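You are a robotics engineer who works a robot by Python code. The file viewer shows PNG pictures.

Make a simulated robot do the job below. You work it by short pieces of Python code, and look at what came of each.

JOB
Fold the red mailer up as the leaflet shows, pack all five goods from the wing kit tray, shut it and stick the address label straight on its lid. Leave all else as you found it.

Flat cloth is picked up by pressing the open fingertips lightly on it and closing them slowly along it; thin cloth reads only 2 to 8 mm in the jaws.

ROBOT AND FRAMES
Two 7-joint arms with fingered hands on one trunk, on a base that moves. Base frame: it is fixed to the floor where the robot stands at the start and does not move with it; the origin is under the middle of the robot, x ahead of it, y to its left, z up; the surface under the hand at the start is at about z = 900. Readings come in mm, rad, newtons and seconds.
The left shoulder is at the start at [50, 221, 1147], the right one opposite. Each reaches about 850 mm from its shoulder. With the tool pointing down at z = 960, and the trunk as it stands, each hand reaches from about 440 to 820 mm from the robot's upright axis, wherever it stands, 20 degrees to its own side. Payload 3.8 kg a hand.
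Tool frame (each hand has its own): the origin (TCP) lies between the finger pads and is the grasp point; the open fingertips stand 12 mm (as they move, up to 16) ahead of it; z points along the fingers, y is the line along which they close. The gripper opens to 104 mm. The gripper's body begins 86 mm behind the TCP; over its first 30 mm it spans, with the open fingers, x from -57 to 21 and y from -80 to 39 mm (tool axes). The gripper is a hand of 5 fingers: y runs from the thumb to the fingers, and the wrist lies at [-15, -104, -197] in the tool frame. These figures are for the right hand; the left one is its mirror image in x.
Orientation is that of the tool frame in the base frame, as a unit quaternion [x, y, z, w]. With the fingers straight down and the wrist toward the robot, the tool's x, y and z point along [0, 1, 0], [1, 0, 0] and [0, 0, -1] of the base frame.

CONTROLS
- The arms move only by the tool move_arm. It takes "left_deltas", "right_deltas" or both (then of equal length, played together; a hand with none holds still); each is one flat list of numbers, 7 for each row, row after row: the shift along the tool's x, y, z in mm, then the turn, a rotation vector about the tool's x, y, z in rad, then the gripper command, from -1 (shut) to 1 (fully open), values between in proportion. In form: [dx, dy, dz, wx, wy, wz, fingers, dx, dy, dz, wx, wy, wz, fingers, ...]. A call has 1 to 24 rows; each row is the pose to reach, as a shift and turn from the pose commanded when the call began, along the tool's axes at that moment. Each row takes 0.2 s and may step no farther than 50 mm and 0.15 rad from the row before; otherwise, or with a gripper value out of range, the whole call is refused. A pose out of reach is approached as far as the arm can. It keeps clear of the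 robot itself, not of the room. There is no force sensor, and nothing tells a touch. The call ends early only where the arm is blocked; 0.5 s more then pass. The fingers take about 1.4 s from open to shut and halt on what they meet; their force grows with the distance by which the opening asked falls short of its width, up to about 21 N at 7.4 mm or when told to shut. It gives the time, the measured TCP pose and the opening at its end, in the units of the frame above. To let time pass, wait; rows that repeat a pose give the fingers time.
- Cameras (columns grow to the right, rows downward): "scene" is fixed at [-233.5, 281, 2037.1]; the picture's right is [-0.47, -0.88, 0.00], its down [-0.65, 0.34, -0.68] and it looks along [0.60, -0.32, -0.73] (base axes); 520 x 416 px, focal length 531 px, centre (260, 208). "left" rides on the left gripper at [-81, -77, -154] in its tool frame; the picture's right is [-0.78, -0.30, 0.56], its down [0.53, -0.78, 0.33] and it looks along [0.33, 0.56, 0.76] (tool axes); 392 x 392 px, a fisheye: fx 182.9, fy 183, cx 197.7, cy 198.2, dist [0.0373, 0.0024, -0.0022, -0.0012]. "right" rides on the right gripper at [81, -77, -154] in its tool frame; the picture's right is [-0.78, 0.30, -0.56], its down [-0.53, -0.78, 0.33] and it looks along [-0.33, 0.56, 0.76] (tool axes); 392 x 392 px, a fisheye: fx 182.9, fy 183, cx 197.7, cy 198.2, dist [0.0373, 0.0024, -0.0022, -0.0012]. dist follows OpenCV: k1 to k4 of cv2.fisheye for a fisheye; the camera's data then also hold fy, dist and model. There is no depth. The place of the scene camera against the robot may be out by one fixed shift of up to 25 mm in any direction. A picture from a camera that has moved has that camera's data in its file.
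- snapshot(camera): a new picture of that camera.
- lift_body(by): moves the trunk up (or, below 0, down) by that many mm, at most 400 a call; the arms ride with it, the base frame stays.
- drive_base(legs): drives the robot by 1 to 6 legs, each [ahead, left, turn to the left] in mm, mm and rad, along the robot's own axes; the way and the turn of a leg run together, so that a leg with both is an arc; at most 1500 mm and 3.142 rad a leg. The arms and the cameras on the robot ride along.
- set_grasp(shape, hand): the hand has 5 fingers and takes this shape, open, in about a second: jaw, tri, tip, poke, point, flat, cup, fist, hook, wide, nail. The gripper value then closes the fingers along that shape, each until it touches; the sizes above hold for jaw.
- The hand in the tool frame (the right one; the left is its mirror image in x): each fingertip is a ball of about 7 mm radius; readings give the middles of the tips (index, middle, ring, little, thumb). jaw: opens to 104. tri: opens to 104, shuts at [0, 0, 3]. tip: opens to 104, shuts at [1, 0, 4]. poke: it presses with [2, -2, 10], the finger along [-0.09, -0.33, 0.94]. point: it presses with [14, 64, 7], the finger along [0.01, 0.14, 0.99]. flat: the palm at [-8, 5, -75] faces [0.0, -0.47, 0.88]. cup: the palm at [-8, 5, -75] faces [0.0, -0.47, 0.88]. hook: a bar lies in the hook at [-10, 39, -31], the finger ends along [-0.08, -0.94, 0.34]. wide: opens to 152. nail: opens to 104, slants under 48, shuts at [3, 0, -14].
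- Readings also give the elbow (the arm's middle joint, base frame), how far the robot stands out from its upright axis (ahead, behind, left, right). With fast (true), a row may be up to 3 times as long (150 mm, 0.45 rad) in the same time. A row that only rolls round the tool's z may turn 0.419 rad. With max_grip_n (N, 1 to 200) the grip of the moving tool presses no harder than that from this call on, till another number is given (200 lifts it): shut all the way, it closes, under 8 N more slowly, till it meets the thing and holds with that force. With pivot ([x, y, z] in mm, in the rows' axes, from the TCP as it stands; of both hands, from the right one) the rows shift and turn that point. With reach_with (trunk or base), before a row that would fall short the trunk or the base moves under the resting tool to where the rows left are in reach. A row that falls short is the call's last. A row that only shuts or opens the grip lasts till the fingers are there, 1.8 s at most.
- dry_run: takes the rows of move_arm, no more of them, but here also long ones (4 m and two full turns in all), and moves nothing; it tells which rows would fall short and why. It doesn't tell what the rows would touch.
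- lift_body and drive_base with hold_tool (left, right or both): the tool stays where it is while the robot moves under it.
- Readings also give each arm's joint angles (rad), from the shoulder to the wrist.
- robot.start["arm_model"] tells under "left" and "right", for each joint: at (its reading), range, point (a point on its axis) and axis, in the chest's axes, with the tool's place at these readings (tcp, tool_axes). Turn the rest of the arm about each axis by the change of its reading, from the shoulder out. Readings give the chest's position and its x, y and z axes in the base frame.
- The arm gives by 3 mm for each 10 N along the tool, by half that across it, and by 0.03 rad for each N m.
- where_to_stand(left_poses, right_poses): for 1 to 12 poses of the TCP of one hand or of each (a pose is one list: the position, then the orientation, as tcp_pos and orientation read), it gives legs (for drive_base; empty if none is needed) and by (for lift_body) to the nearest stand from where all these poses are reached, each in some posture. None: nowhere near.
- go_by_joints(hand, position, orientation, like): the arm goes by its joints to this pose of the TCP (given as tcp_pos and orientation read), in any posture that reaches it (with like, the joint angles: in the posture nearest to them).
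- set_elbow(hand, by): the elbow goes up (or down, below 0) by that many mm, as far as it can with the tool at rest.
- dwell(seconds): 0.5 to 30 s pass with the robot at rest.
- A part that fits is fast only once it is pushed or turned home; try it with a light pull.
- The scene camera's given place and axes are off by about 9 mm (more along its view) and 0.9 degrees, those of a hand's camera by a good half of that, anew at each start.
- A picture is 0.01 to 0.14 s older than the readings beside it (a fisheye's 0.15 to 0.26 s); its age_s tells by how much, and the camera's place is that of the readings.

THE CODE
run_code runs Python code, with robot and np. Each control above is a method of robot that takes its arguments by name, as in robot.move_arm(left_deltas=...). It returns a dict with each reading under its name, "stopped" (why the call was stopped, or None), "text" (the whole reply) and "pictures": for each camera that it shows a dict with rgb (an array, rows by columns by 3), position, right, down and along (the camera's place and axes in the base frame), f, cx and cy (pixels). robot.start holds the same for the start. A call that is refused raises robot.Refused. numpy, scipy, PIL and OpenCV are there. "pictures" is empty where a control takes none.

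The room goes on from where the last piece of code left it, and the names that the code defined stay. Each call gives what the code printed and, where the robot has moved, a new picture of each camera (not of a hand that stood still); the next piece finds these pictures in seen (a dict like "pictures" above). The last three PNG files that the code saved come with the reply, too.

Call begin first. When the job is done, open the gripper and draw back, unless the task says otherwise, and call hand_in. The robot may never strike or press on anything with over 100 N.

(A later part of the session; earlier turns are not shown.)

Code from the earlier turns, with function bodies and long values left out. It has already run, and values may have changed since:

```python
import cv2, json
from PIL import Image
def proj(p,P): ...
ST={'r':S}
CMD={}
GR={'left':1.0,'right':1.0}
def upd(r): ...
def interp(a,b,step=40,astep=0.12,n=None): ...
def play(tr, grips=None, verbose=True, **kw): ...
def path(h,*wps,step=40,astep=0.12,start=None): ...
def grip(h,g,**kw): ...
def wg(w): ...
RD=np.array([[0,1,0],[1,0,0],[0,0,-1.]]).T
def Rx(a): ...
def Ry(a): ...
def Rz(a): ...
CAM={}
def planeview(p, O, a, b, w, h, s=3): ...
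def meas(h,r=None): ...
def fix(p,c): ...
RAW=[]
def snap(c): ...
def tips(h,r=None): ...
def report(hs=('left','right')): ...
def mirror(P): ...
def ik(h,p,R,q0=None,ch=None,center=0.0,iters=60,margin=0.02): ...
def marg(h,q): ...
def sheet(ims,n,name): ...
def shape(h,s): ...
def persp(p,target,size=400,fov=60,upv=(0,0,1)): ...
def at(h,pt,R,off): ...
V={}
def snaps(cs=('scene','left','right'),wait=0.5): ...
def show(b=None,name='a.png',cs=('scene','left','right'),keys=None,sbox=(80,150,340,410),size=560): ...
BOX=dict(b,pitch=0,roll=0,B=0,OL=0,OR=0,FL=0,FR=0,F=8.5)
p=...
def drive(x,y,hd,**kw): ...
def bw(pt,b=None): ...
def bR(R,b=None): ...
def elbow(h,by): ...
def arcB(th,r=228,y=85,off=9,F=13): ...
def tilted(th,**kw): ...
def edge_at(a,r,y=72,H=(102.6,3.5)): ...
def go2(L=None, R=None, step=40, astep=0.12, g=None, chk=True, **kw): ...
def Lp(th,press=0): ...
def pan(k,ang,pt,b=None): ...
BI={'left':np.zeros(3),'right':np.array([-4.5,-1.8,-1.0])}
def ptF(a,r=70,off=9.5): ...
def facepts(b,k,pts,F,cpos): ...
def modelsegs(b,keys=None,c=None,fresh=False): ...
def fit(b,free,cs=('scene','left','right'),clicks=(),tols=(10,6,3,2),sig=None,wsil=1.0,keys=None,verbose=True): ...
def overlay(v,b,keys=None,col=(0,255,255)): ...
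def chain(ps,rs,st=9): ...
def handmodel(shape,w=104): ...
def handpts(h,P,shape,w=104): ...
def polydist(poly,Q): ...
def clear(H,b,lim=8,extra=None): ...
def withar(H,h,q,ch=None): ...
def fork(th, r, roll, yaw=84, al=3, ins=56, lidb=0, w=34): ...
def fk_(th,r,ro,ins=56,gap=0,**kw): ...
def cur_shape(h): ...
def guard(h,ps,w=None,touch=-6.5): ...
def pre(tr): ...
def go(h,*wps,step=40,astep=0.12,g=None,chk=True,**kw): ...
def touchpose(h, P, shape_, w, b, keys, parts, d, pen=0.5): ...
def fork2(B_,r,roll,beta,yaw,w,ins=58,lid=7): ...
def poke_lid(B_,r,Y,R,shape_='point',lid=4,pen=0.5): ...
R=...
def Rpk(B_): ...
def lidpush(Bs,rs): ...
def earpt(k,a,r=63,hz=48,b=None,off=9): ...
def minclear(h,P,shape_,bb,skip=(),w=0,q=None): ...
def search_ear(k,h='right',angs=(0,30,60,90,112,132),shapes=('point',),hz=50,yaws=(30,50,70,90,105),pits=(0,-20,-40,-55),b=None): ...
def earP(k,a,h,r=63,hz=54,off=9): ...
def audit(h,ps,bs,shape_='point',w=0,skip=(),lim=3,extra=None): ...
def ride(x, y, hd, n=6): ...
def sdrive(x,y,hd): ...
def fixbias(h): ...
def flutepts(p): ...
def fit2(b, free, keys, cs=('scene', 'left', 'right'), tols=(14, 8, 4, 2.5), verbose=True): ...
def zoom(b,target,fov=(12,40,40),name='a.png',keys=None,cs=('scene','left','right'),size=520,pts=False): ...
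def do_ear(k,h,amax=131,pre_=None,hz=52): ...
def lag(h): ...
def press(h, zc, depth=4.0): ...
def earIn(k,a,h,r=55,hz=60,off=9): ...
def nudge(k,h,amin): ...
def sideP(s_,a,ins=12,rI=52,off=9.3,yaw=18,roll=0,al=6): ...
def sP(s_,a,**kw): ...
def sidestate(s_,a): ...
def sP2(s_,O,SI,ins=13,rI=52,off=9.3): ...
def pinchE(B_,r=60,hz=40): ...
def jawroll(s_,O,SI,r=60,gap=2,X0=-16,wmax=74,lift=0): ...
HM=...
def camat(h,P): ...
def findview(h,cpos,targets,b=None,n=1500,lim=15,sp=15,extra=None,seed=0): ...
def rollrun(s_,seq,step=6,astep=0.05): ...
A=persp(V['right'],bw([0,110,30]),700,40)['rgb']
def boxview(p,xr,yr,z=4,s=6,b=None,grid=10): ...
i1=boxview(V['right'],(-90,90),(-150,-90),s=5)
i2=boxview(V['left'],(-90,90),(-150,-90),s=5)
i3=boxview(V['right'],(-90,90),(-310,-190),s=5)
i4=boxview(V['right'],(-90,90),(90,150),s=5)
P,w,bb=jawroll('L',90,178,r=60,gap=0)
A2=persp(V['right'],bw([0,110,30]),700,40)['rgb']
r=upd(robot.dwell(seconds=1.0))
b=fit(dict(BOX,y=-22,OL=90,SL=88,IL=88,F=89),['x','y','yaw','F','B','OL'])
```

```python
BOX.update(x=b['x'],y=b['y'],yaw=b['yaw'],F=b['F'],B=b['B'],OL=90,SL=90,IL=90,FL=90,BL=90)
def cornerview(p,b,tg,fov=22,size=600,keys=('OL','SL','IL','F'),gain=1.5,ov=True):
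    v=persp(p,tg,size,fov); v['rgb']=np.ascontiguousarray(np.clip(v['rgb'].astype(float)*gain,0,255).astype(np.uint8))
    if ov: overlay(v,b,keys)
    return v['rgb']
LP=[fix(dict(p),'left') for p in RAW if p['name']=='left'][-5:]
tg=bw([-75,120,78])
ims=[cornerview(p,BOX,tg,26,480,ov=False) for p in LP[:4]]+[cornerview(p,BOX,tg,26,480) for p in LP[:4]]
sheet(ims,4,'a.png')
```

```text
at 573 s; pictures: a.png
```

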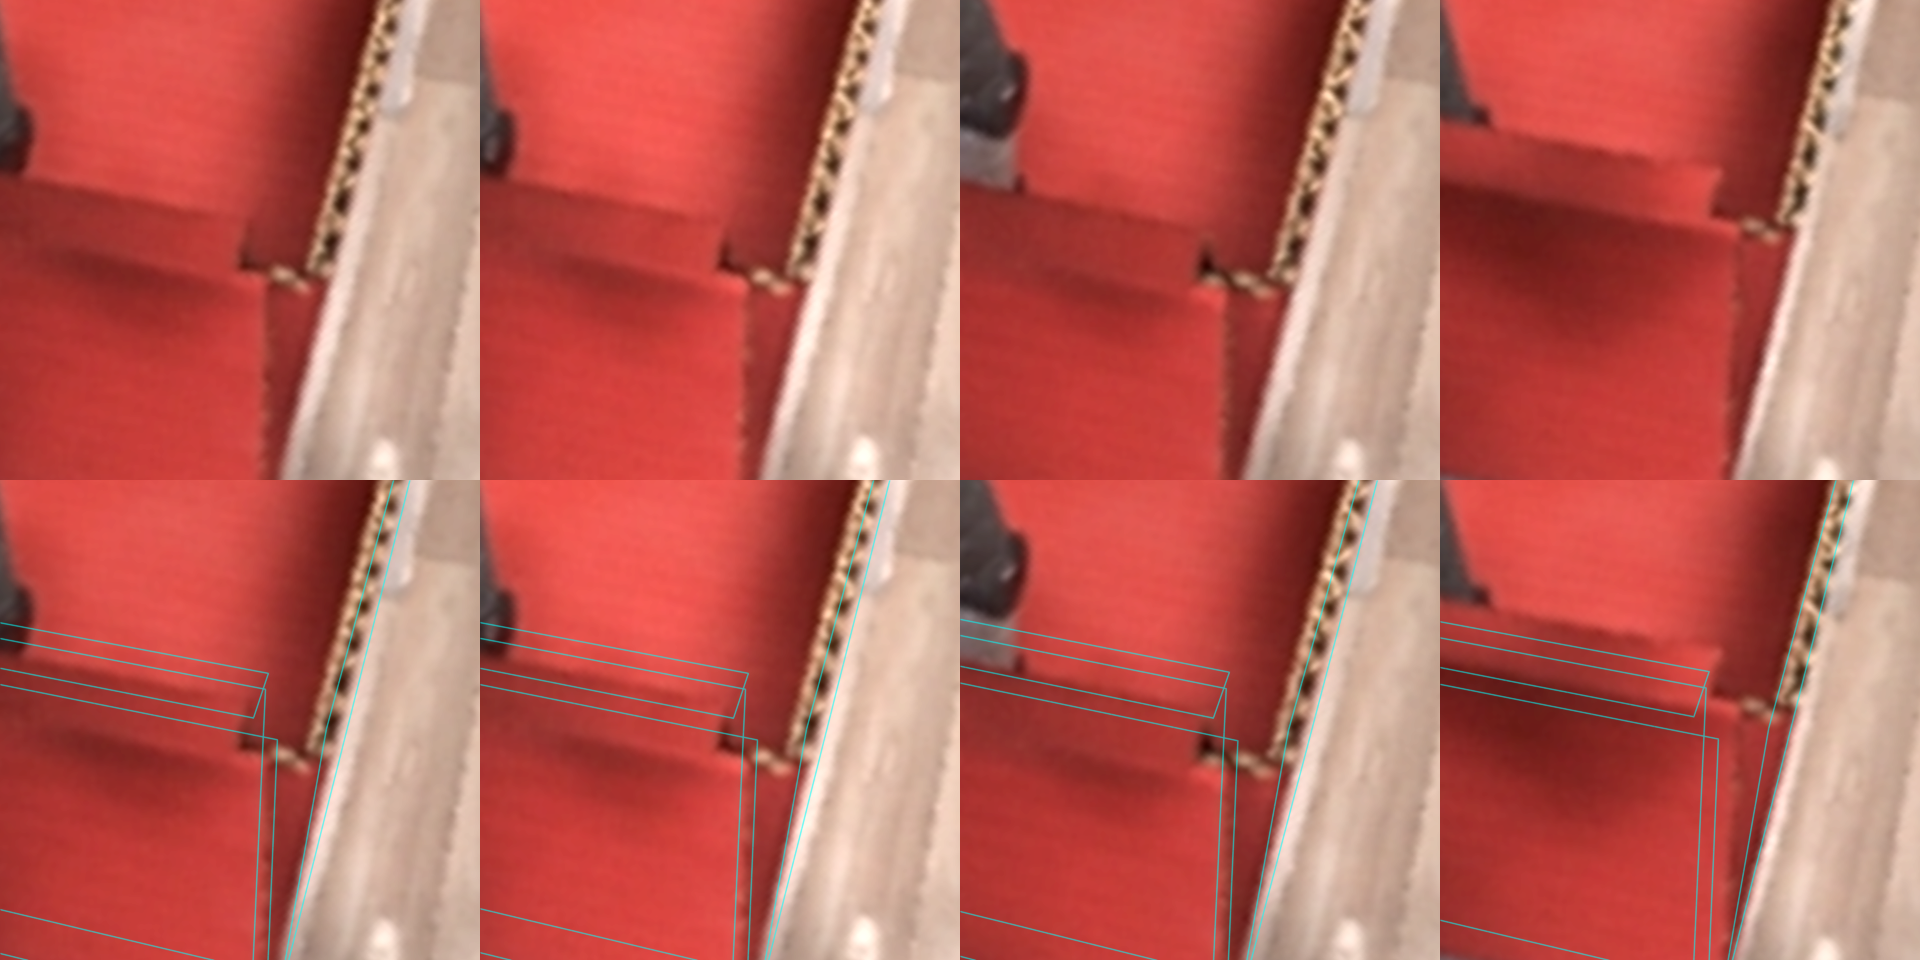

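```python
grip('left',wg(50)); upd(robot.dwell(seconds=1.2)); report(['left','right']); print(ST['r']['left_fingertips'])
snaps(wait=0)
A3=persp(V['right'],bw([0,110,30]),700,40)['rgb']
sheet([np.clip(A2*1.8,0,255).astype(np.uint8),np.clip(A3*1.8,0,255).astype(np.uint8)],2,'a.png')
zoom(None,bw([0,110,30]),fov=(12,75,40),name='b.png',size=600)
```

```text
left p [-118.9, 102.6, 26.6] err [1.9, -0.3, -0.8] rerr [-0.004, 0.0, -0.001] w 52.4 q [1.38, 0.73, -1.34, 1.41, 1.88, -1.18, -0.99] el [-382.0, 384.0, 227.0]
left p [-118.8, 102.6, 26.7] err [2.0, -0.3, -0.7] rerr [-0.004, 0.0, -0.001] w 49.9 q [1.38, 0.73, -1.34, 1.41, 1.88, -1.18, -0.99] el [-382.0, 384.0, 227.0]
right p [-74.5, -130.2, 43.5] err [1.1, -0.8, 1.9] rerr [0.002, -0.004, 0.001] w 0.8 q [1.42, 0.76, -1.35, 1.43, 1.82, -1.04, -1.12] el [-389.0, -407.0, 236.0]
[[-6.2, 32.4, 5.4], [10.5, 32.0, 4.4], [28.0, 32.6, -0.1], [42.1, 34.3, -12.5], [-0.1, -33.7, 3.2]]
at 576 s; pictures: scene, left, a.png, b.png
```

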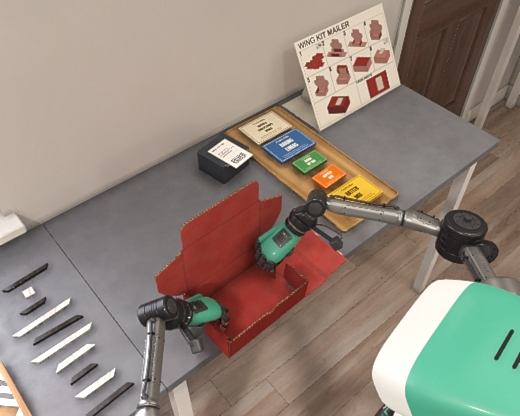

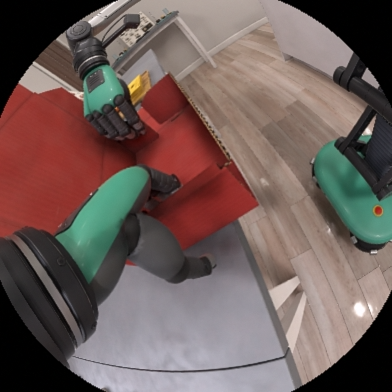

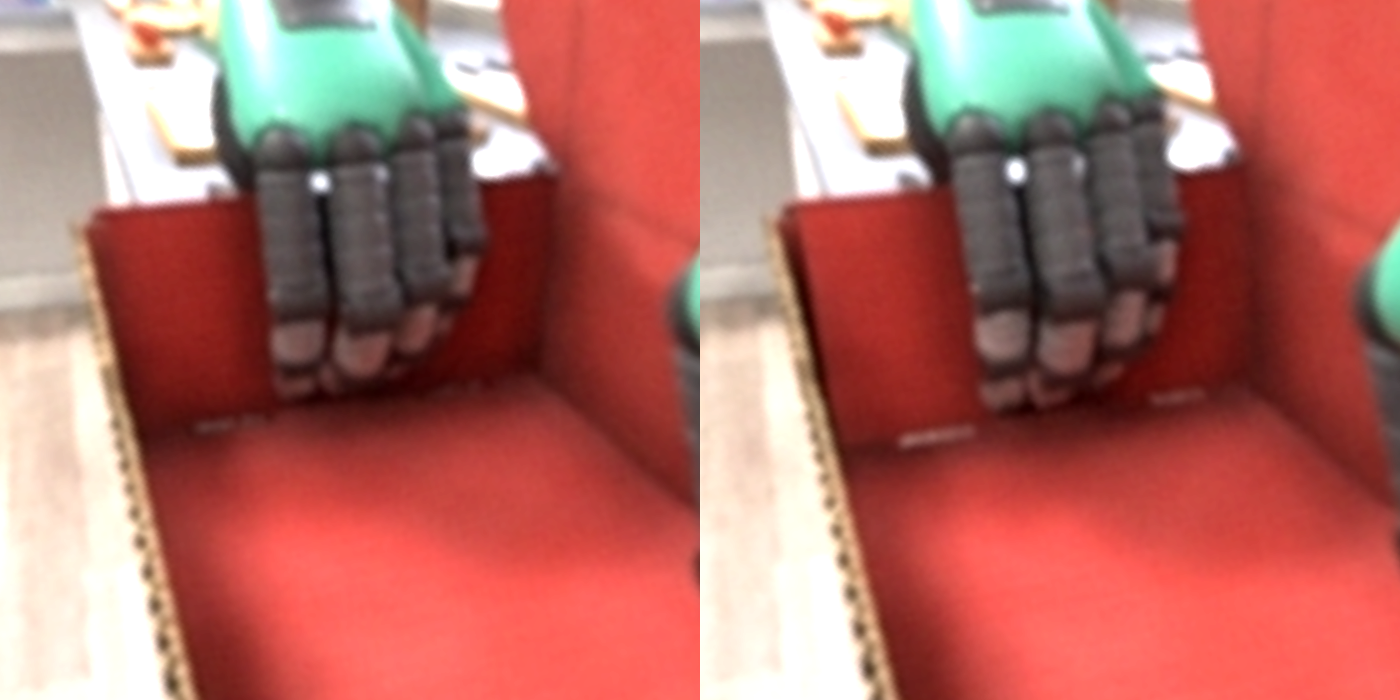

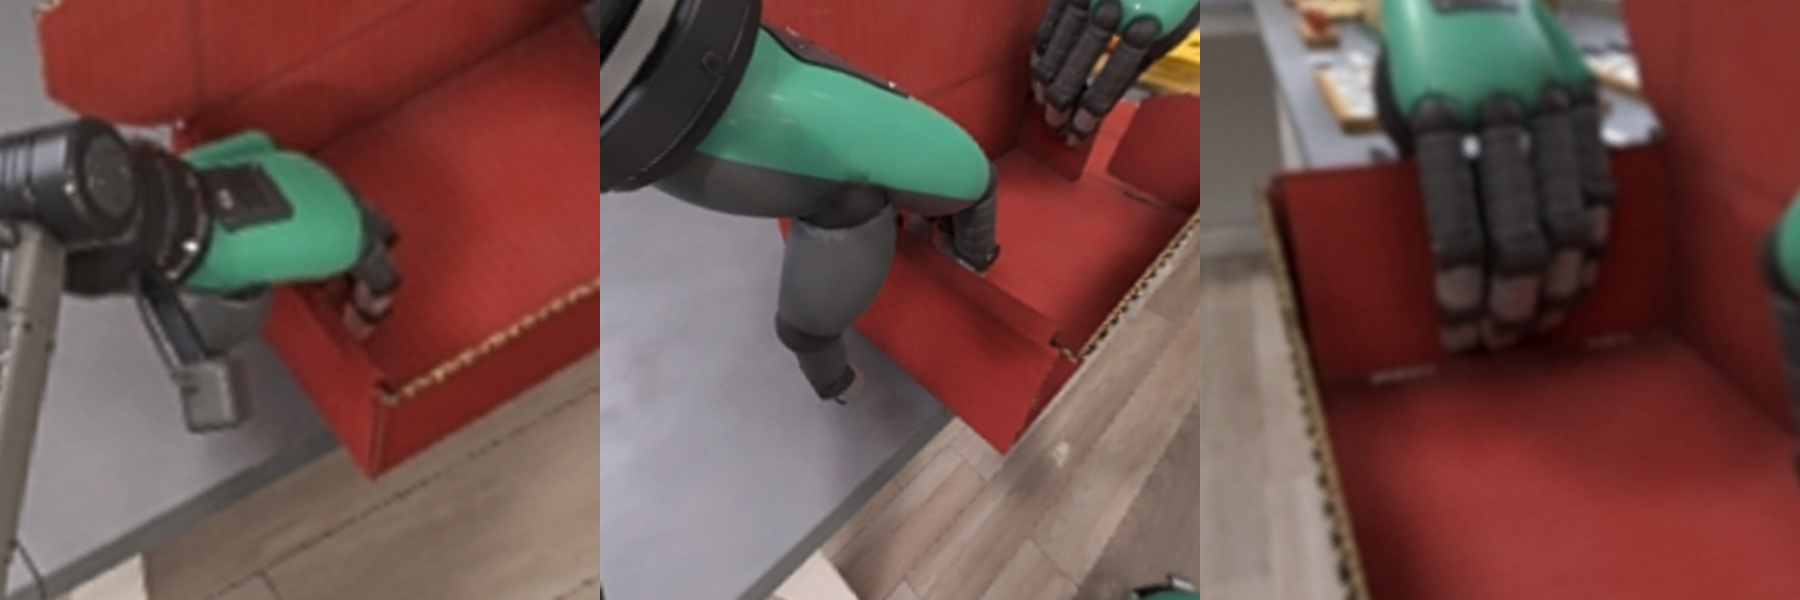

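```python
b=fit(dict(BOX,y=-21,OL=88,SL=85,IL=80),['x','y','yaw','F','B','OL'])
BOX.update(x=b['x'],y=b['y'],yaw=b['yaw'])
fixbias('left')
def wallpinch(s_,z=27.5,X=-19,Y=122): 
    h='left' if s_=='L' else 'right'; P=(np.array([X,-Y,z],float),Rz(90)@RD)
    if h=='left': P=mirror(P)
    return (bw(P[0])-BI[h]*[1,1,0],bR(P[1]))
P=wallpinch('L',z=26); print(P[0],CMD['left'][0])
def tabview(gain=2.2): return np.clip(persp(snap('right'),bw([0,115,15]),600,30)['rgb']*gain,0,255).astype(np.uint8)
def ftips(h): 
    t=np.array(ST['r'][h+'_fingertips']); return 'f %.1f th %.1f d %.1f'%(t[:3,1].mean(),t[4,1],t[:3,1].mean()-t[4,1])
go('left',P,step=3)
ims=[]
for w in (36,26,16,8):
    grip('left',wg(w),verbose=False); upd(robot.dwell(seconds=0.5)); print(w,ftips('left'),np.round(lag('left'),1),ST['r']['left_width'])
ims.append(tabview())
grip('left',-1,verbose=False); upd(robot.dwell(seconds=0.8)); print(ftips('left'),np.round(lag('left'),1),ST['r']['left_width']); ims.append(tabview())
for dz in (2,2,2):
    play({'left':[(CMD['left'][0]-[0,0,dz],CMD['left'][1])]},verbose=False); upd(robot.dwell(seconds=0.5)); print(ftips('left'),np.round(lag('left'),1),ST['r']['left_width'])
ims.append(tabview())
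sheet(ims,3,'a.png')
```

```text
{'x': -100.1, 'y': -21.6, 'yaw': 1.5, 'F': 87.2, 'B': 87.8, 'OL': 91.6} {'scene': (287, 1473), 'left': (299, 353), 'right': (492, 644)}
  bias left [ 1.43 -0.15 -0.57]
[-123.62   99.99   26.  ] [-120.85  102.96   27.44]
left p [-123.1, 99.1, 25.3] err [0.5, -0.8, -0.7] rerr [-0.006, 0.001, 0.0] w 49.7 q [1.38, 0.73, -1.34, 1.43, 1.88, -1.17, -0.97] el [-386.0, 386.0, 230.0]
36 f 25.6 th -26.5 d 52.1 [ 0.7 -0.7 -0.8] 37.0
26 f 20.8 th -21.6 d 42.4 [ 0.7 -0.8 -0.7] 26.0
16 f 13.0 th -9.8 d 22.8 [ 0.3 -0.7 -1.9] 12.9
8 f 11.7 th -9.1 d 20.8 [ 0.3 -0.7 -1.7] 10.7
f 10.6 th -7.4 d 18.0 [ 0.4 -0.6 -1.7] 8.3
f 10.6 th -7.4 d 18.0 [ 0.  -0.8  0.1] 7.9
f 10.1 th -7.4 d 17.5 [ 0.5 -1.4  3.1] 7.9
f 10.1 th -7.3 d 17.4 [ 0.5 -1.4  5. ] 7.9
at 592 s; pictures: scene, left, a.png
```

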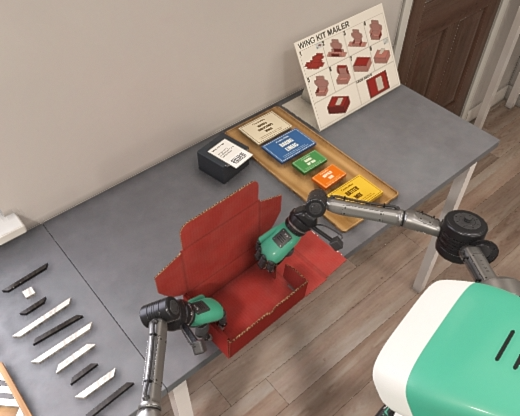

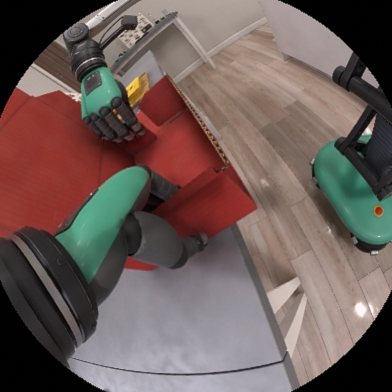

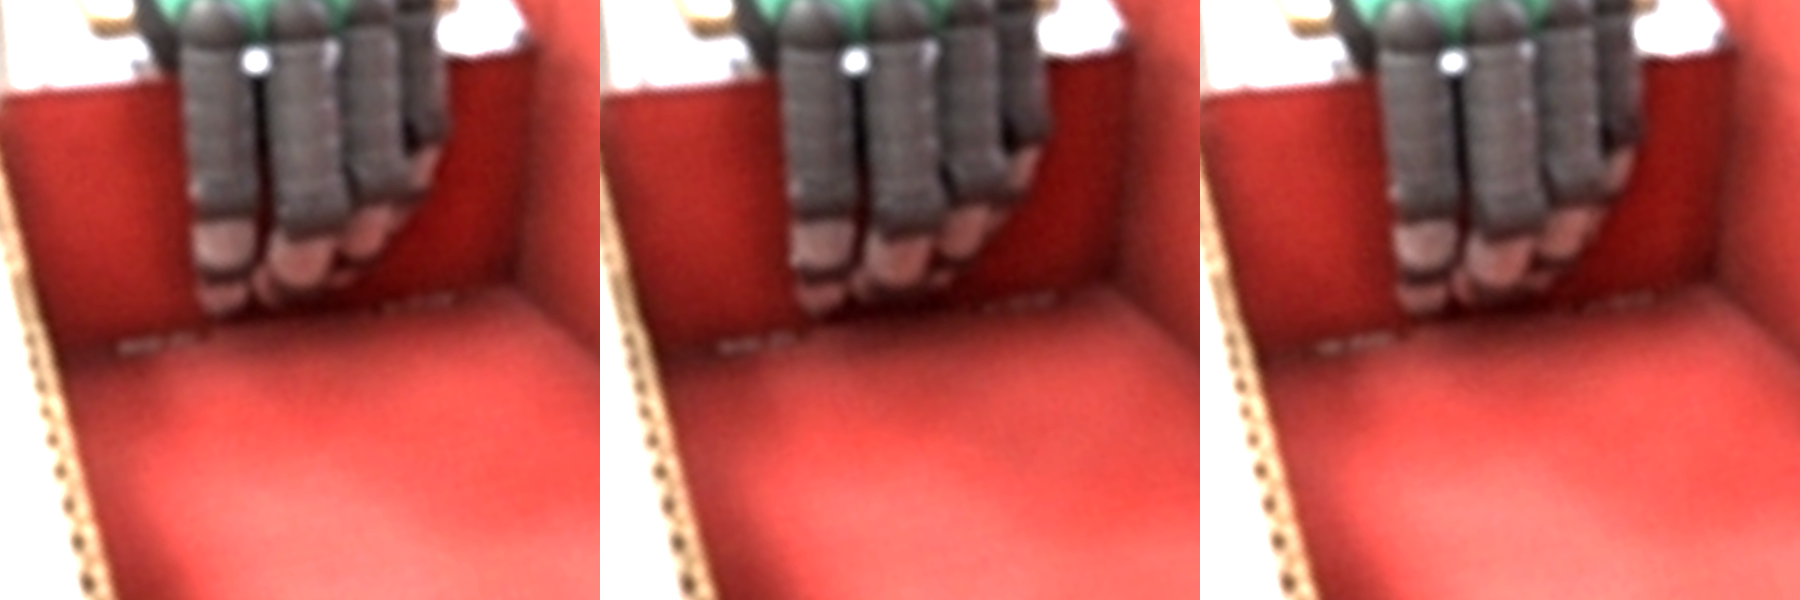

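```python
ims=[]
for w in (8,16,30):
    grip('left',wg(w),verbose=False); upd(robot.dwell(seconds=0.7)); print(w,ftips('left'),np.round(lag('left'),1),ST['r']['left_width']); ims.append(tabview())
sheet(ims,3,'a.png')
snaps(wait=0)
zoom(None,bw([0,110,30]),fov=(12,75,40),name='b.png',size=600)
```

```text
8 f 11.1 th -9.9 d 21.0 [ 0.3 -0.4  0.3] 8.3
16 f 14.6 th -12.6 d 27.2 [ 0.4 -1.3 -1.4] 14.5
30 f 22.5 th -23.3 d 45.8 [ 0.3 -1.1 -1.3] 29.1
at 598 s; pictures: scene, left, a.png, b.png
```

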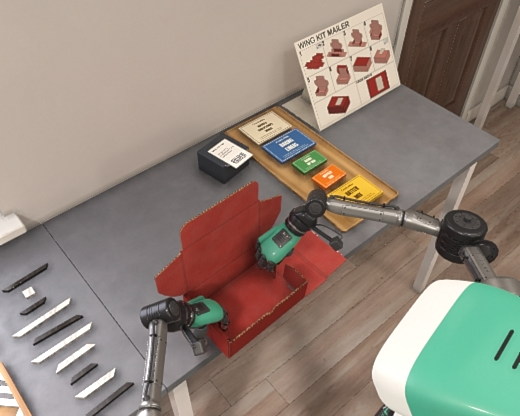

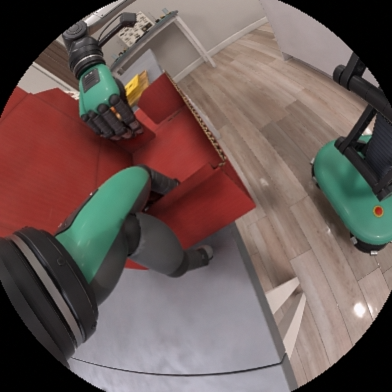

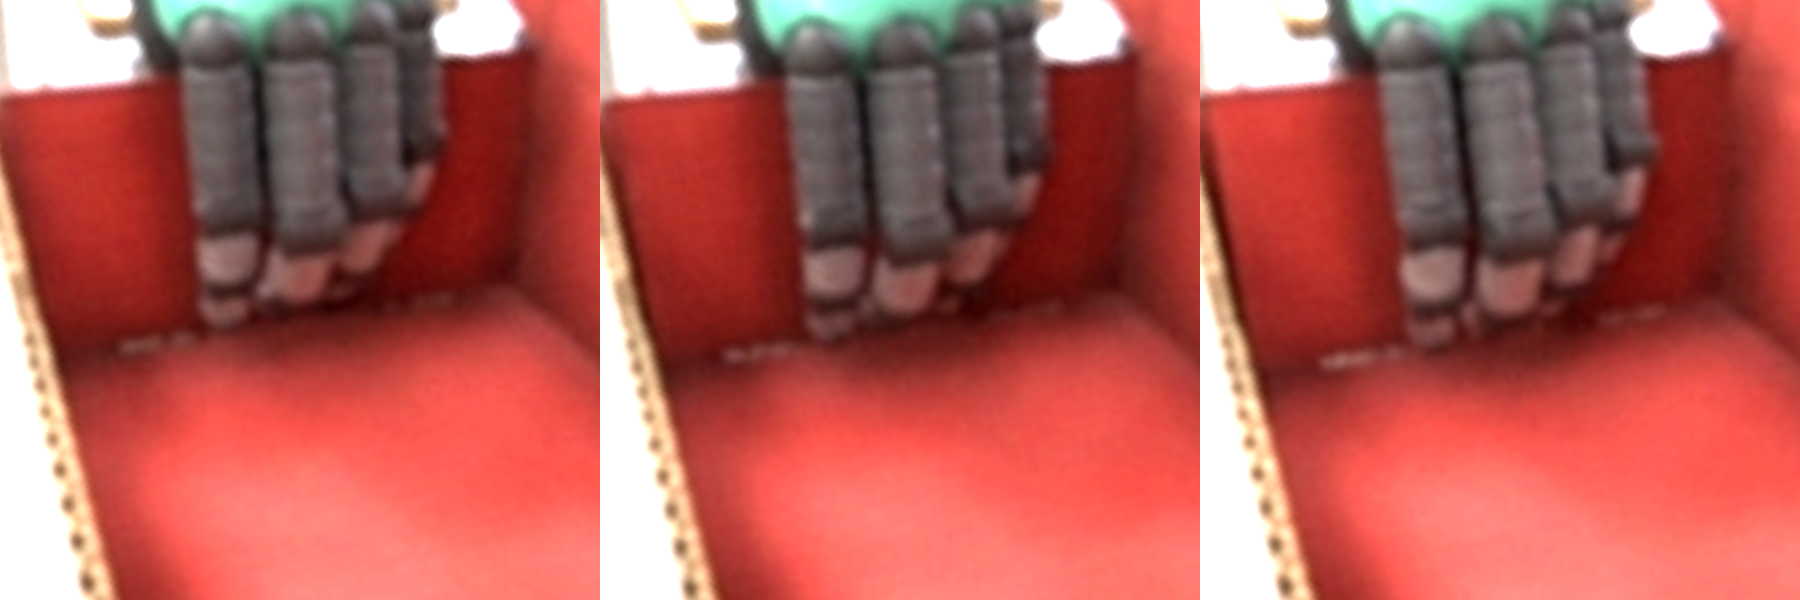

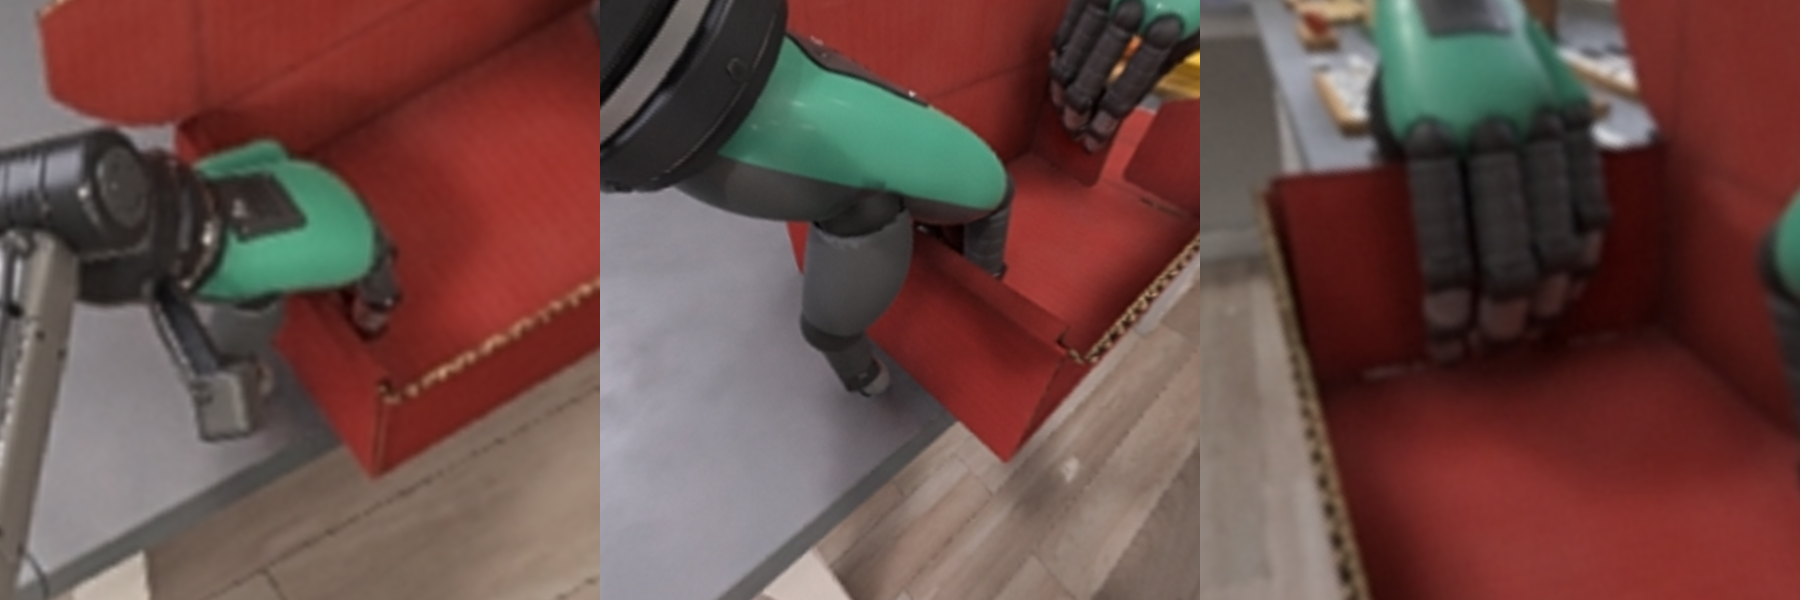

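```python
go('left',wallpinch('L',z=26),step=3)
for w in (20,10): grip('left',wg(w),verbose=False); upd(robot.dwell(seconds=0.3))
grip('left',-1,verbose=False); upd(robot.dwell(seconds=0.6)); print(ftips('left'),np.round(lag('left'),1),ST['r']['left_width'])
go('left',CMD['left'][0]-[0,0,3],step=2); print(ftips('left'),np.round(lag('left'),1))
# release the right hand
go('right',CMD['right'][0]+[0,0,2],step=2)
grip('right',wg(26),max_grip_n=200); upd(robot.dwell(seconds=0.6))
p,R=CMD['right']; go('right',p-R[:,2]*25,p+[-14,0,85],step=12)
snaps(wait=0.8)
b=fit(dict(BOX,OL=90,SL=90,IL=90,BR=98),['x','y','yaw','F','B','OL','lid'])
b=fit2(b,['BR','FR'],['BR','FR'])
show(b,'a.png',sbox=(80,140,360,416))
```

```text
left p [-123.1, 100.3, 24.9] err [0.5, 0.3, -1.1] rerr [-0.004, 0.0, 0.0] w 29.4 q [1.37, 0.73, -1.34, 1.43, 1.87, -1.17, -0.98] el [-385.0, 388.0, 227.0]
Traceback (most recent call last):
  File "code116", line 3, in <module>
    for w in (20,10): grip('left',wg(w),verbose=False); upd(robot.dwell(seconds=0.3))
                                                            ~~~~~~~~~~~^^^^^^^^^^^^^
Refused: 0.3 is not a number from 0.5 to 30
at 600 s; pictures: scene, left
```

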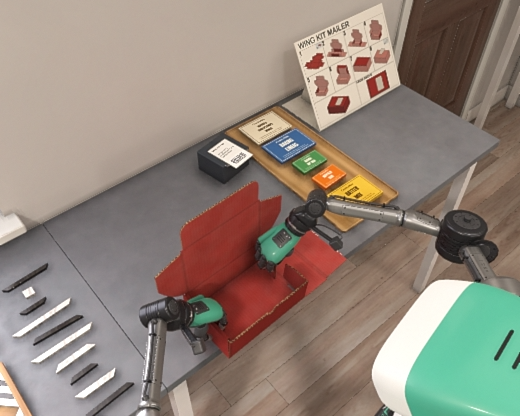

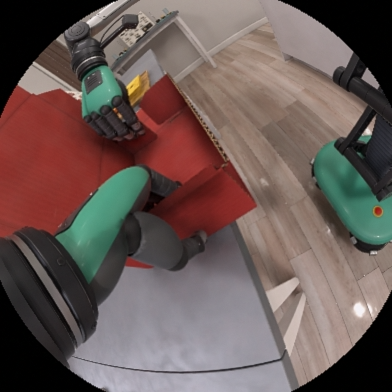

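```python
def dw(s=0.5): upd(robot.dwell(seconds=max(0.5,s)))
grip('left',wg(10),verbose=False); dw()
grip('left',-1,verbose=False); dw(0.6); print(ftips('left'),np.round(lag('left'),1),ST['r']['left_width'])
go('left',CMD['left'][0]-[0,0,3],step=2); print(ftips('left'),np.round(lag('left'),1))
go('right',CMD['right'][0]+[0,0,2],step=2)
grip('right',wg(26),max_grip_n=200); dw(0.6)
p,R=CMD['right']; go('right',p-R[:,2]*25,p+[-14,0,85],step=12)
snaps(wait=0.8)
b=fit(dict(BOX,OL=90,SL=90,IL=90,BR=98),['x','y','yaw','F','B','OL','lid'])
b=fit2(b,['BR','FR'],['BR','FR'])
show(b,'a.png',sbox=(80,140,360,416))
```

```text
f 11.8 th -6.9 d 18.7 [ 0.2  0.7 -0. ] 9.8
left p [-123.3, 100.5, 25.7] err [0.3, 0.5, 2.7] rerr [-0.006, 0.001, -0.002] w 9.9 q [1.37, 0.73, -1.33, 1.43, 1.88, -1.18, -0.98] el [-385.0, 386.0, 225.0]
f 11.8 th -6.9 d 18.7 [0.6 0.6 2.6]
right p [-77.5, -130.0, 44.3] err [-1.9, -0.6, 0.7] rerr [-0.003, -0.003, 0.002] w 0.0 q [1.42, 0.76, -1.35, 1.43, 1.82, -1.04, -1.12] el [-389.0, -407.0, 236.0]
right p [-77.2, -130.2, 44.1] err [-1.5, -0.8, 0.5] rerr [-0.0, 0.0, 0.003] w 27.0 q [1.42, 0.76, -1.35, 1.43, 1.82, -1.05, -1.12] el [-389.0, -407.0, 236.0]
right p [-89.8, -128.6, 129.6] err [-0.2, 0.8, 1.0] rerr [-0.0, 0.0, 0.003] w 27.0 q [1.56, 0.79, -1.31, 1.5, 1.86, -1.17, -1.01] el [-391.0, -418.0, 272.0]
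{'x': -99.6, 'y': -25.1, 'yaw': 2.6, 'F': 86.9, 'B': 88.8, 'OL': 93.2, 'lid': 1.7} {'scene': (298, 1435), 'left': (295, 345), 'right': (588, 733)}
{'BR': 91.1, 'FR': 91.1} {'scene': 37, 'left': 26, 'right': 315}
at 611 s; pictures: scene, right, left, a.png
```

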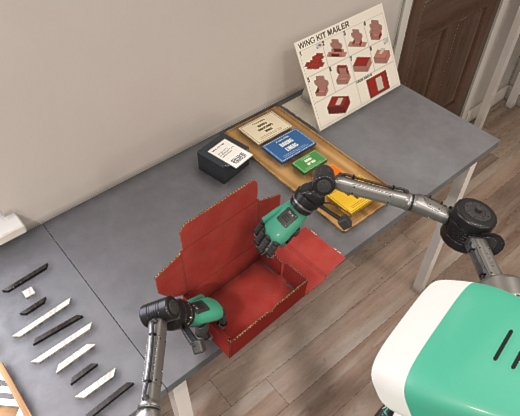

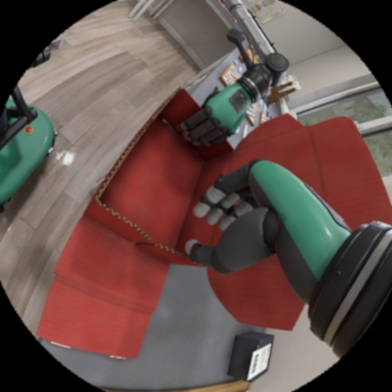

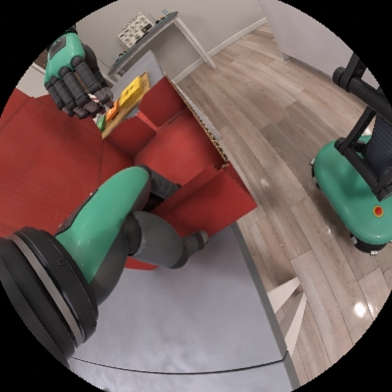

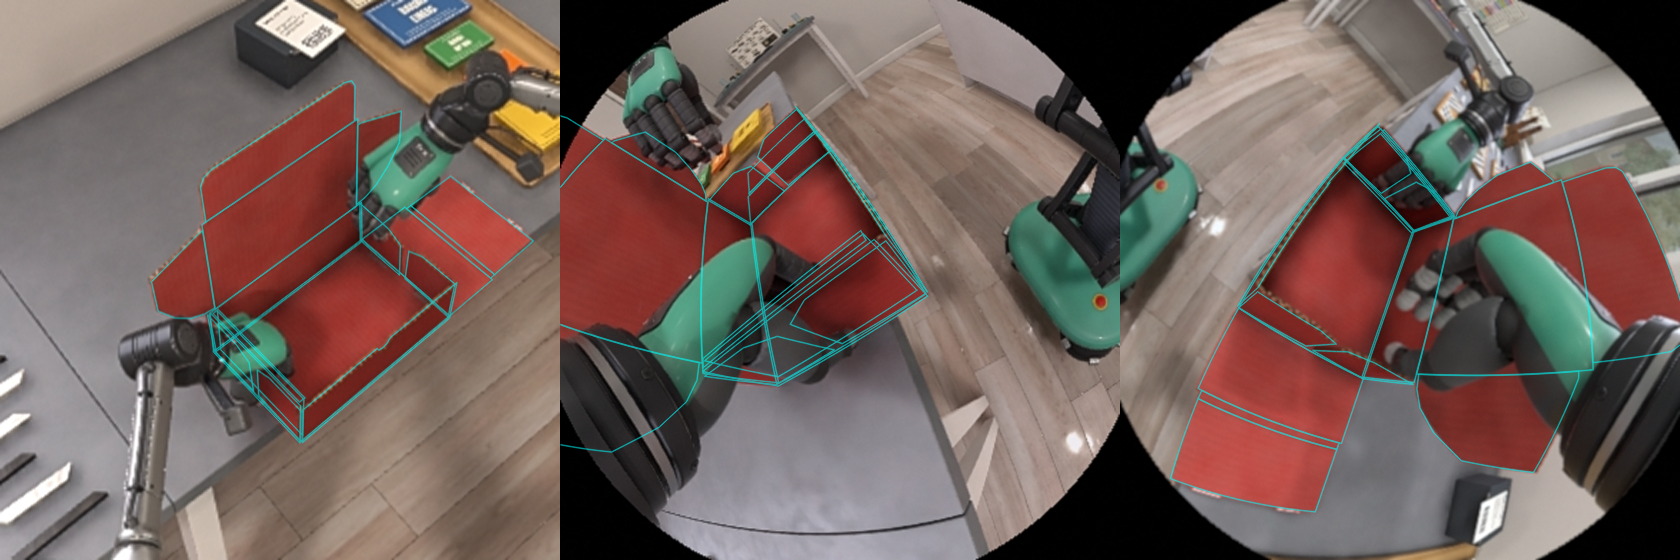

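```python
BOX.update({k:b[k] for k in ('x','y','yaw','F','B','lid','BR','FR')}); BOX.update(OL=91,SL=89,IL=90)
def other(h,w=None):
    o='left' if h=='right' else 'right'
    return withar(handpts(o,meas(o),cur_shape(o),(GR[o]+1)*52 if w is None else w),o,np.array(ST['r'][o+'_joint angles']))
def closeview(h,tg,score,n=6000,lim=10,seed=0,cbox=((-130,40),(-80,110),(95,230)),top=5):
    rng=np.random.default_rng(seed); out=[]; sy=1 if h=='right' else -1; q0=np.array(ST['r'][h+'_joint angles']); ex=other(h)
    for i in range(n):
        R=Rz(sy*rng.uniform(-10,130))@Ry(rng.uniform(-80,15))@Rx(rng.uniform(-45,45))@RD
        c=bw([rng.uniform(*a) for a in cbox]); P=(c-R@CAM[h][0],R)
        if P[0][2]<20 and P[0][0]>-190: continue
        uv=proj(camat(h,P),np.array(tg,float))
        if np.linalg.norm(uv-[198,198],axis=1).max()>182: continue
        if polydist(HM[h],np.c_[uv,np.zeros(len(uv))]).min()<4: continue
        out.append((-score(c),P))
    out.sort(key=lambda t:t[0]); res=[]
    for s,P in out:
        H=handpts(h,P,cur_shape(h),(GR[h]+1)*52)
        if clear(H,BOX,lim,ex): continue
        q,e,er=ik(h,*P,q0)
        if e>1 or marg(h,q)<0.12: continue
        if clear(withar(H,h,q),BOX,lim,ex): continue
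        res.append(P); print(round(-s*1000,2),np.round(P[0]),np.round(camat(h,P)['position']),np.round(q,2))
        if len(res)>=top: break
    return res
tg=[bw([-45,118,4]),bw([-60,118,80])]
def sc(c):
    d=c-tg[0]; L=np.linalg.norm(d); return abs(d[1])/L/L
import time; t0=time.time(); res=closeview('right',tg,sc); print(time.time()-t0)
```

```text
2.93 [-92. -30.  37.] [-217. -107.  158.] [ 1.46  0.61 -1.44  1.53  1.62 -0.91 -0.89]
2.73 [-237.   88.  109.] [-198.  -84.  181.] [ 1.25  0.25 -1.22  1.09  2.54 -1.47 -1.31]
2.71 [-93. -41.  31.] [-213.  -71.  176.] [ 1.41  0.81 -1.53  1.73  1.22 -0.52  0.49]
2.61 [-110.   73.  193.] [-177. -105.  194.] [ 1.09  0.33 -0.91  1.12  2.71 -1.04 -1.39]
2.52 [-84.  32. 191.] [-222.  -99.  189.] [ 1.18  0.68 -1.04  1.69  2.05 -0.51 -1.42]
11.154533386230469
at 611 s; pictures: none, as the robot has not moved
```

```python
ex=other('right',10); q0=np.array(ST['r']['right_joint angles']); out=[]
for X in (-62,-55):
  for yaw in (30,45,60,75,90):
    for pit in (-50,-40,-30,-20):
      for rol in (-30,-15,0,15,30):
        R=bR(Rz(yaw)@Ry(pit)@Rx(rol)@RD); P=at('right',bw([X,117,92]),R,'point')
        H=handpts('right',P,'point',0); c=clear(H,BOX,25,ex); c={k:v for k,v in c.items() if not (k.startswith('index-') and 'other' not in k)}
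        m=min(list(c.values())+[40])
        if m<10: continue
        q,e,er=ik('right',*P,q0)
        if e>1: continue
        out.append((min(m,25)+20*min(marg('right',q),0.4),X,yaw,pit,rol,round(m),round(marg('right',q),2),min(c,key=c.get) if c else ''))
out.sort(reverse=True)
for o in out[:12]: print(o)
```

```text
(22.788928337556015, -62, 30, -20, -15, 17, 0.3, 'thumb-F')
(22.4, -55, 90, -20, -15, 14, 0.82, 'index-other palm')
(21.347168164098676, -62, 30, -20, -30, 16, 0.29, 'thumb-F')
(20.76171406701814, -62, 30, -20, 0, 15, 0.29, 'curl-F')
(20.168547175210307, -62, 45, -20, -15, 14, 0.3, 'thumb-F')
(19.70348617203603, -55, 30, -20, -15, 13, 0.33, 'thumb-F')
(19.47015098424906, -62, 45, -20, -30, 14, 0.28, 'thumb-F')
(19.11911328883972, -62, 30, -30, -30, 12, 0.36, 'thumb-F')
(19.020428312326455, -55, 30, -20, 0, 13, 0.32, 'thumb-F')
(18.924393064883674, -62, 45, -20, 0, 12, 0.37, 'curl-F')
(18.04812885527533, -62, 30, -30, -15, 12, 0.28, 'thumb-F')
(17.548023722637694, -55, 30, -20, -30, 11, 0.31, 'thumb-F')
at 611 s; pictures: none, as the robot has not moved
```

```python
for X,yaw,pit,rol in [(-64,90,-20,-15),(-64,80,-15,-15),(-64,90,-15,-22),(-64,30,-20,-15),(-64,100,-20,-15)]:
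    R=bR(Rz(yaw)@Ry(pit)@Rx(rol)@RD); P=at('right',bw([X,117,92]),R,'point'); q,e,er=ik('right',*P,q0)
    print(X,yaw,pit,rol,round(marg('right',q),2),clear(withar(handpts('right',P,'point',0),'right',q),BOX,22,ex))
```

```text
-64 90 -20 -15 0.78 {'index-F': 14.4, 'index-FL': 3.7, 'index-OL': 1.9, 'index-SL': -0.3, 'index-IL': -0.2, 'index-other index': 26.7, 'index-other thumb': 31.5, 'index-other palm': 23.1, 'curl-other index': 18.3, 'curl-other middle': 20.0, 'curl-other ring': 30.3, 'curl-other palm': 20.5, 'thumb-F': 7.4, 'thumb-other index': 35.9}
-64 80 -15 -15 0.63 {'index-F': 14.4, 'index-FL': 3.7, 'index-OL': 1.9, 'index-SL': -0.3, 'index-IL': -0.2, 'index-other index': 26.7, 'index-other thumb': 31.5, 'index-other palm': 23.9, 'curl-other index': 25.0, 'curl-other middle': 29.0, 'curl-other palm': 25.9, 'thumb-F': 7.4}
-64 90 -15 -22 0.68 {'index-F': 14.4, 'index-FL': 3.7, 'index-OL': 1.9, 'index-SL': -0.4, 'index-IL': -0.2, 'index-other index': 26.7, 'index-other thumb': 31.5, 'index-other palm': 24.8, 'curl-other index': 22.6, 'curl-other middle': 26.8, 'curl-other palm': 22.2, 'thumb-F': 8.6}
-64 30 -20 -15 0.3 {'index-F': 14.5, 'index-FL': 3.6, 'index-OL': 1.8, 'index-SL': -0.3, 'index-IL': -0.2, 'index-other index': 26.7, 'index-other thumb': 31.3, 'index-other palm': 25.8, 'thumb-F': 17.9}
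-64 100 -20 -15 0.85 {'index-F': 14.4, 'index-FL': 3.7, 'index-OL': 1.9, 'index-SL': -0.3, 'index-IL': -0.2, 'index-other index': 26.1, 'index-other thumb': 31.5, 'index-other palm': 21.7, 'curl-other index': 11.9, 'curl-other middle': 11.6, 'curl-other ring': 19.7, 'curl-other little': 34.8, 'curl-other palm': 13.5, 'thumb-F': 15.5, 'thumb-other index': 30.1, 'thumb-other palm': 32.2}
at 611 s; pictures: none, as the robot has not moved
```

```python
h='right'
go(h,CMD[h][0]+[-25,10,30],step=20)
shape(h,'point'); dw(1.0)
Rs=bR(Rz(72)@Ry(-15)@Rx(-20)@RD)
def spn(z,X=-63,Y=116.5): return at('right',bw([X,Y,z])-BI['right'],Rs,'point')
W=[(spn(135)[0]+[0,-50,0],Rs),spn(120),spn(103)]
tr=path(h,*W,step=15); audit(h,tr,[BOX]*len(tr),lim=5,extra=ex)
go(h,*W[:2],step=25); fixbias(h); go(h,spn(103),step=8)
snaps(wait=0.8); print(tips('right')[0],bw([-63,116.5,103]))
zoom(BOX,bw([-60,118,85]),fov=(9,45,45),name='a.png',size=600,keys=('OL','SL','IL','F'))
zoom(None,bw([-60,118,85]),fov=(9,45,45),name='b.png',size=600)
```

```text
right p [-114.0, -119.0, 159.0] err [0.6, 0.4, 0.4] rerr [-0.002, -0.001, 0.002] w 27.0 q [1.59, 0.83, -1.28, 1.62, 1.85, -1.2, -0.91] el [-399.0, -426.0, 279.0]
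  audit right {'index-other palm': 18.0, 'index-other index': 25.9, 'index-OL': 11.9, 'index-SL': 10.6, 'index-IL': 10.7}
right p [-172.2, 23.7, 108.2] err [-1.0, 0.3, -0.2] rerr [0.002, 0.0, -0.0] w 0.0 q [1.44, 0.77, -1.41, 2.05, 1.07, -0.74, 0.04] el [-390.0, -413.0, 244.0]
  bias right [-0.94  0.61 -0.15]
right p [-172.5, 27.2, 92.3] err [-1.7, 2.7, 0.9] rerr [0.004, -0.0, 0.0] w 0.0 q [1.41, 0.76, -1.42, 2.04, 1.02, -0.72, 0.04] el [-390.0, -410.0, 237.0]
[-168.35   90.05  104.05] [-167.86   88.35  103.  ]
at 619 s; pictures: scene, right, a.png, b.png
```

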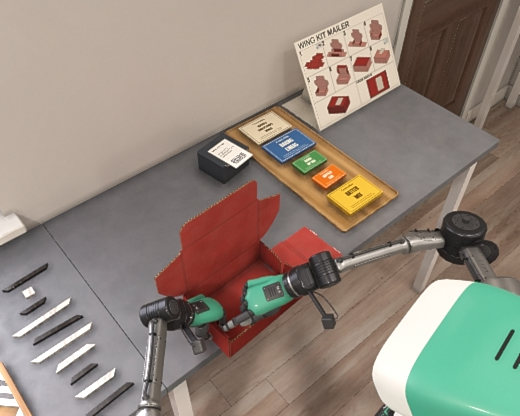

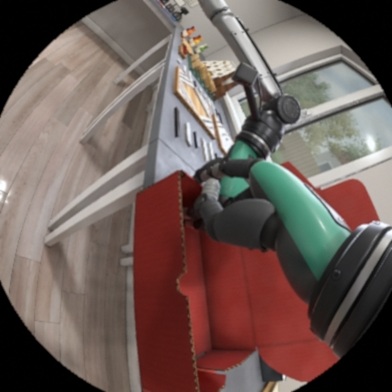

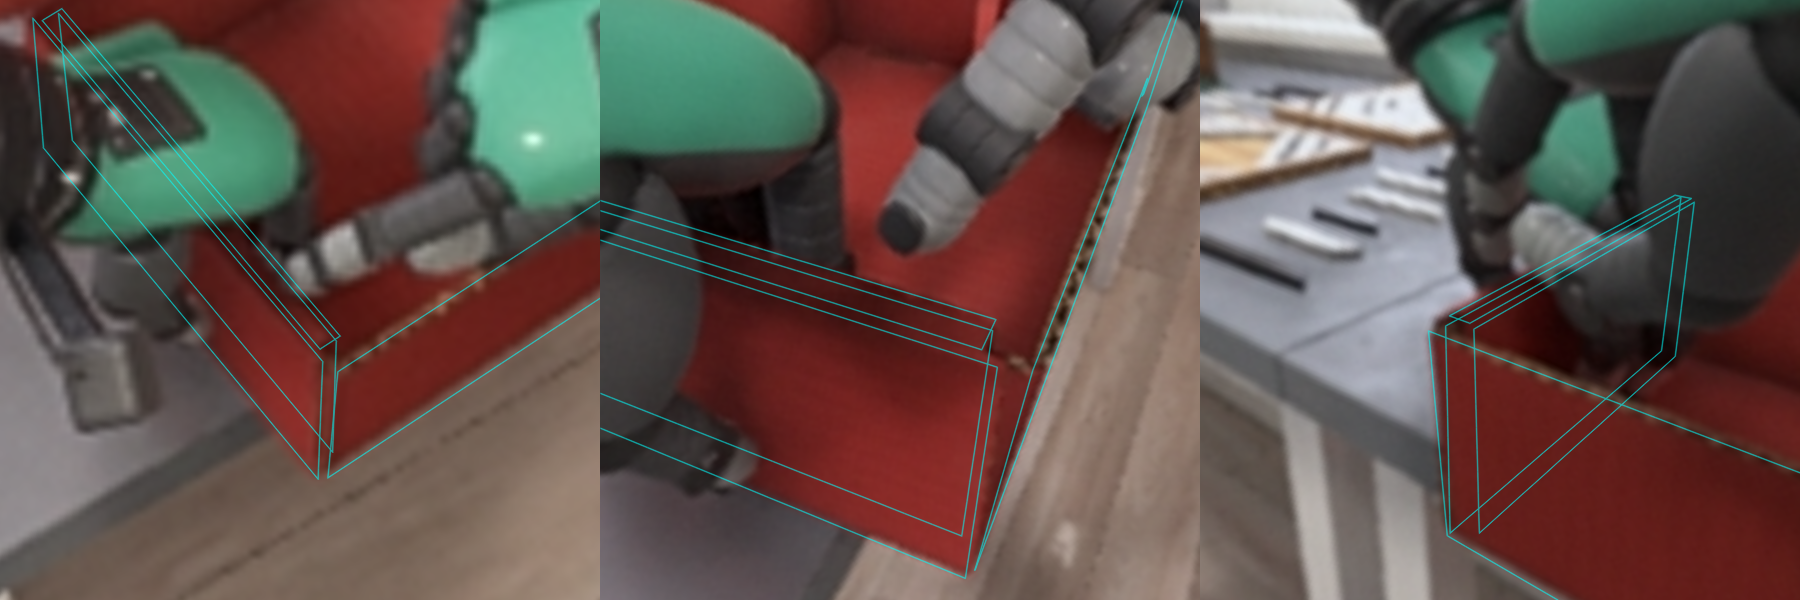

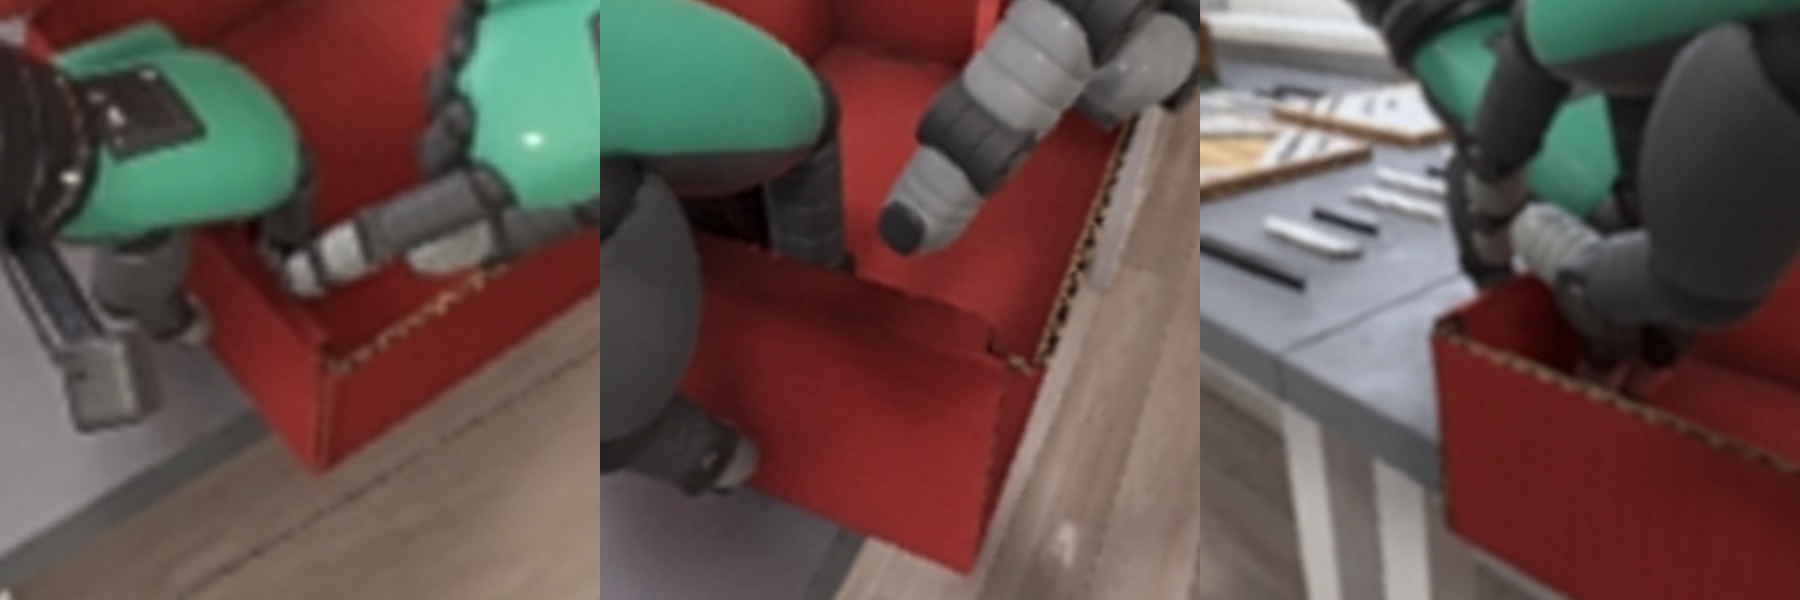

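```python
def cv_(c,tg,fov,size=450,gain=1.6):
    return np.clip(persp(snap(c),tg,size,fov)['rgb']*gain,0,255).astype(np.uint8)
tg=bw([-75,120,80]); ims=[cv_('left',tg,24)]; im2=[cv_('right',tg,20)]
BI['right']=np.array([-1.4,1.8,0.5])
for z in (96,93,91,89,87):
    play({'right':interp(CMD['right'],spn(z),3)},verbose=False); dw()
    print(z,np.round(lag('right'),1),np.round(tips('right')[0],1),np.round(lag('left'),1),ftips('left'))
    if z in (93,89,87): ims.append(cv_('left',tg,24)); im2.append(cv_('right',tg,20))
sheet(ims+im2,4,'a.png')
```

```text
96 [-0.5  1.6  0.2] [-166.7   87.9   95.7] [ 0.4 -0.2  2.2] f 12.1 th -6.2 d 18.3
93 [ 1.1  0.7 -0.3] [-165.1   87.    92.2] [ 0.4 -0.2  2.2] f 12.1 th -6.2 d 18.3
91 [0.5 1.6 0.7] [-165.6   87.9   91.2] [ 0.4 -0.2  2.2] f 12.1 th -6.2 d 18.3
89 [-1.   0.9  1.6] [-167.1   87.1   91. ] [ 0.4 -0.2  2.1] f 12.2 th -6.2 d 18.4
87 [1.6 0.  1.6] [-165.    86.9   89.9] [ 0.3 -0.1  2.1] f 12.0 th -6.2 d 18.2
at 630 s; pictures: scene, right, a.png
```

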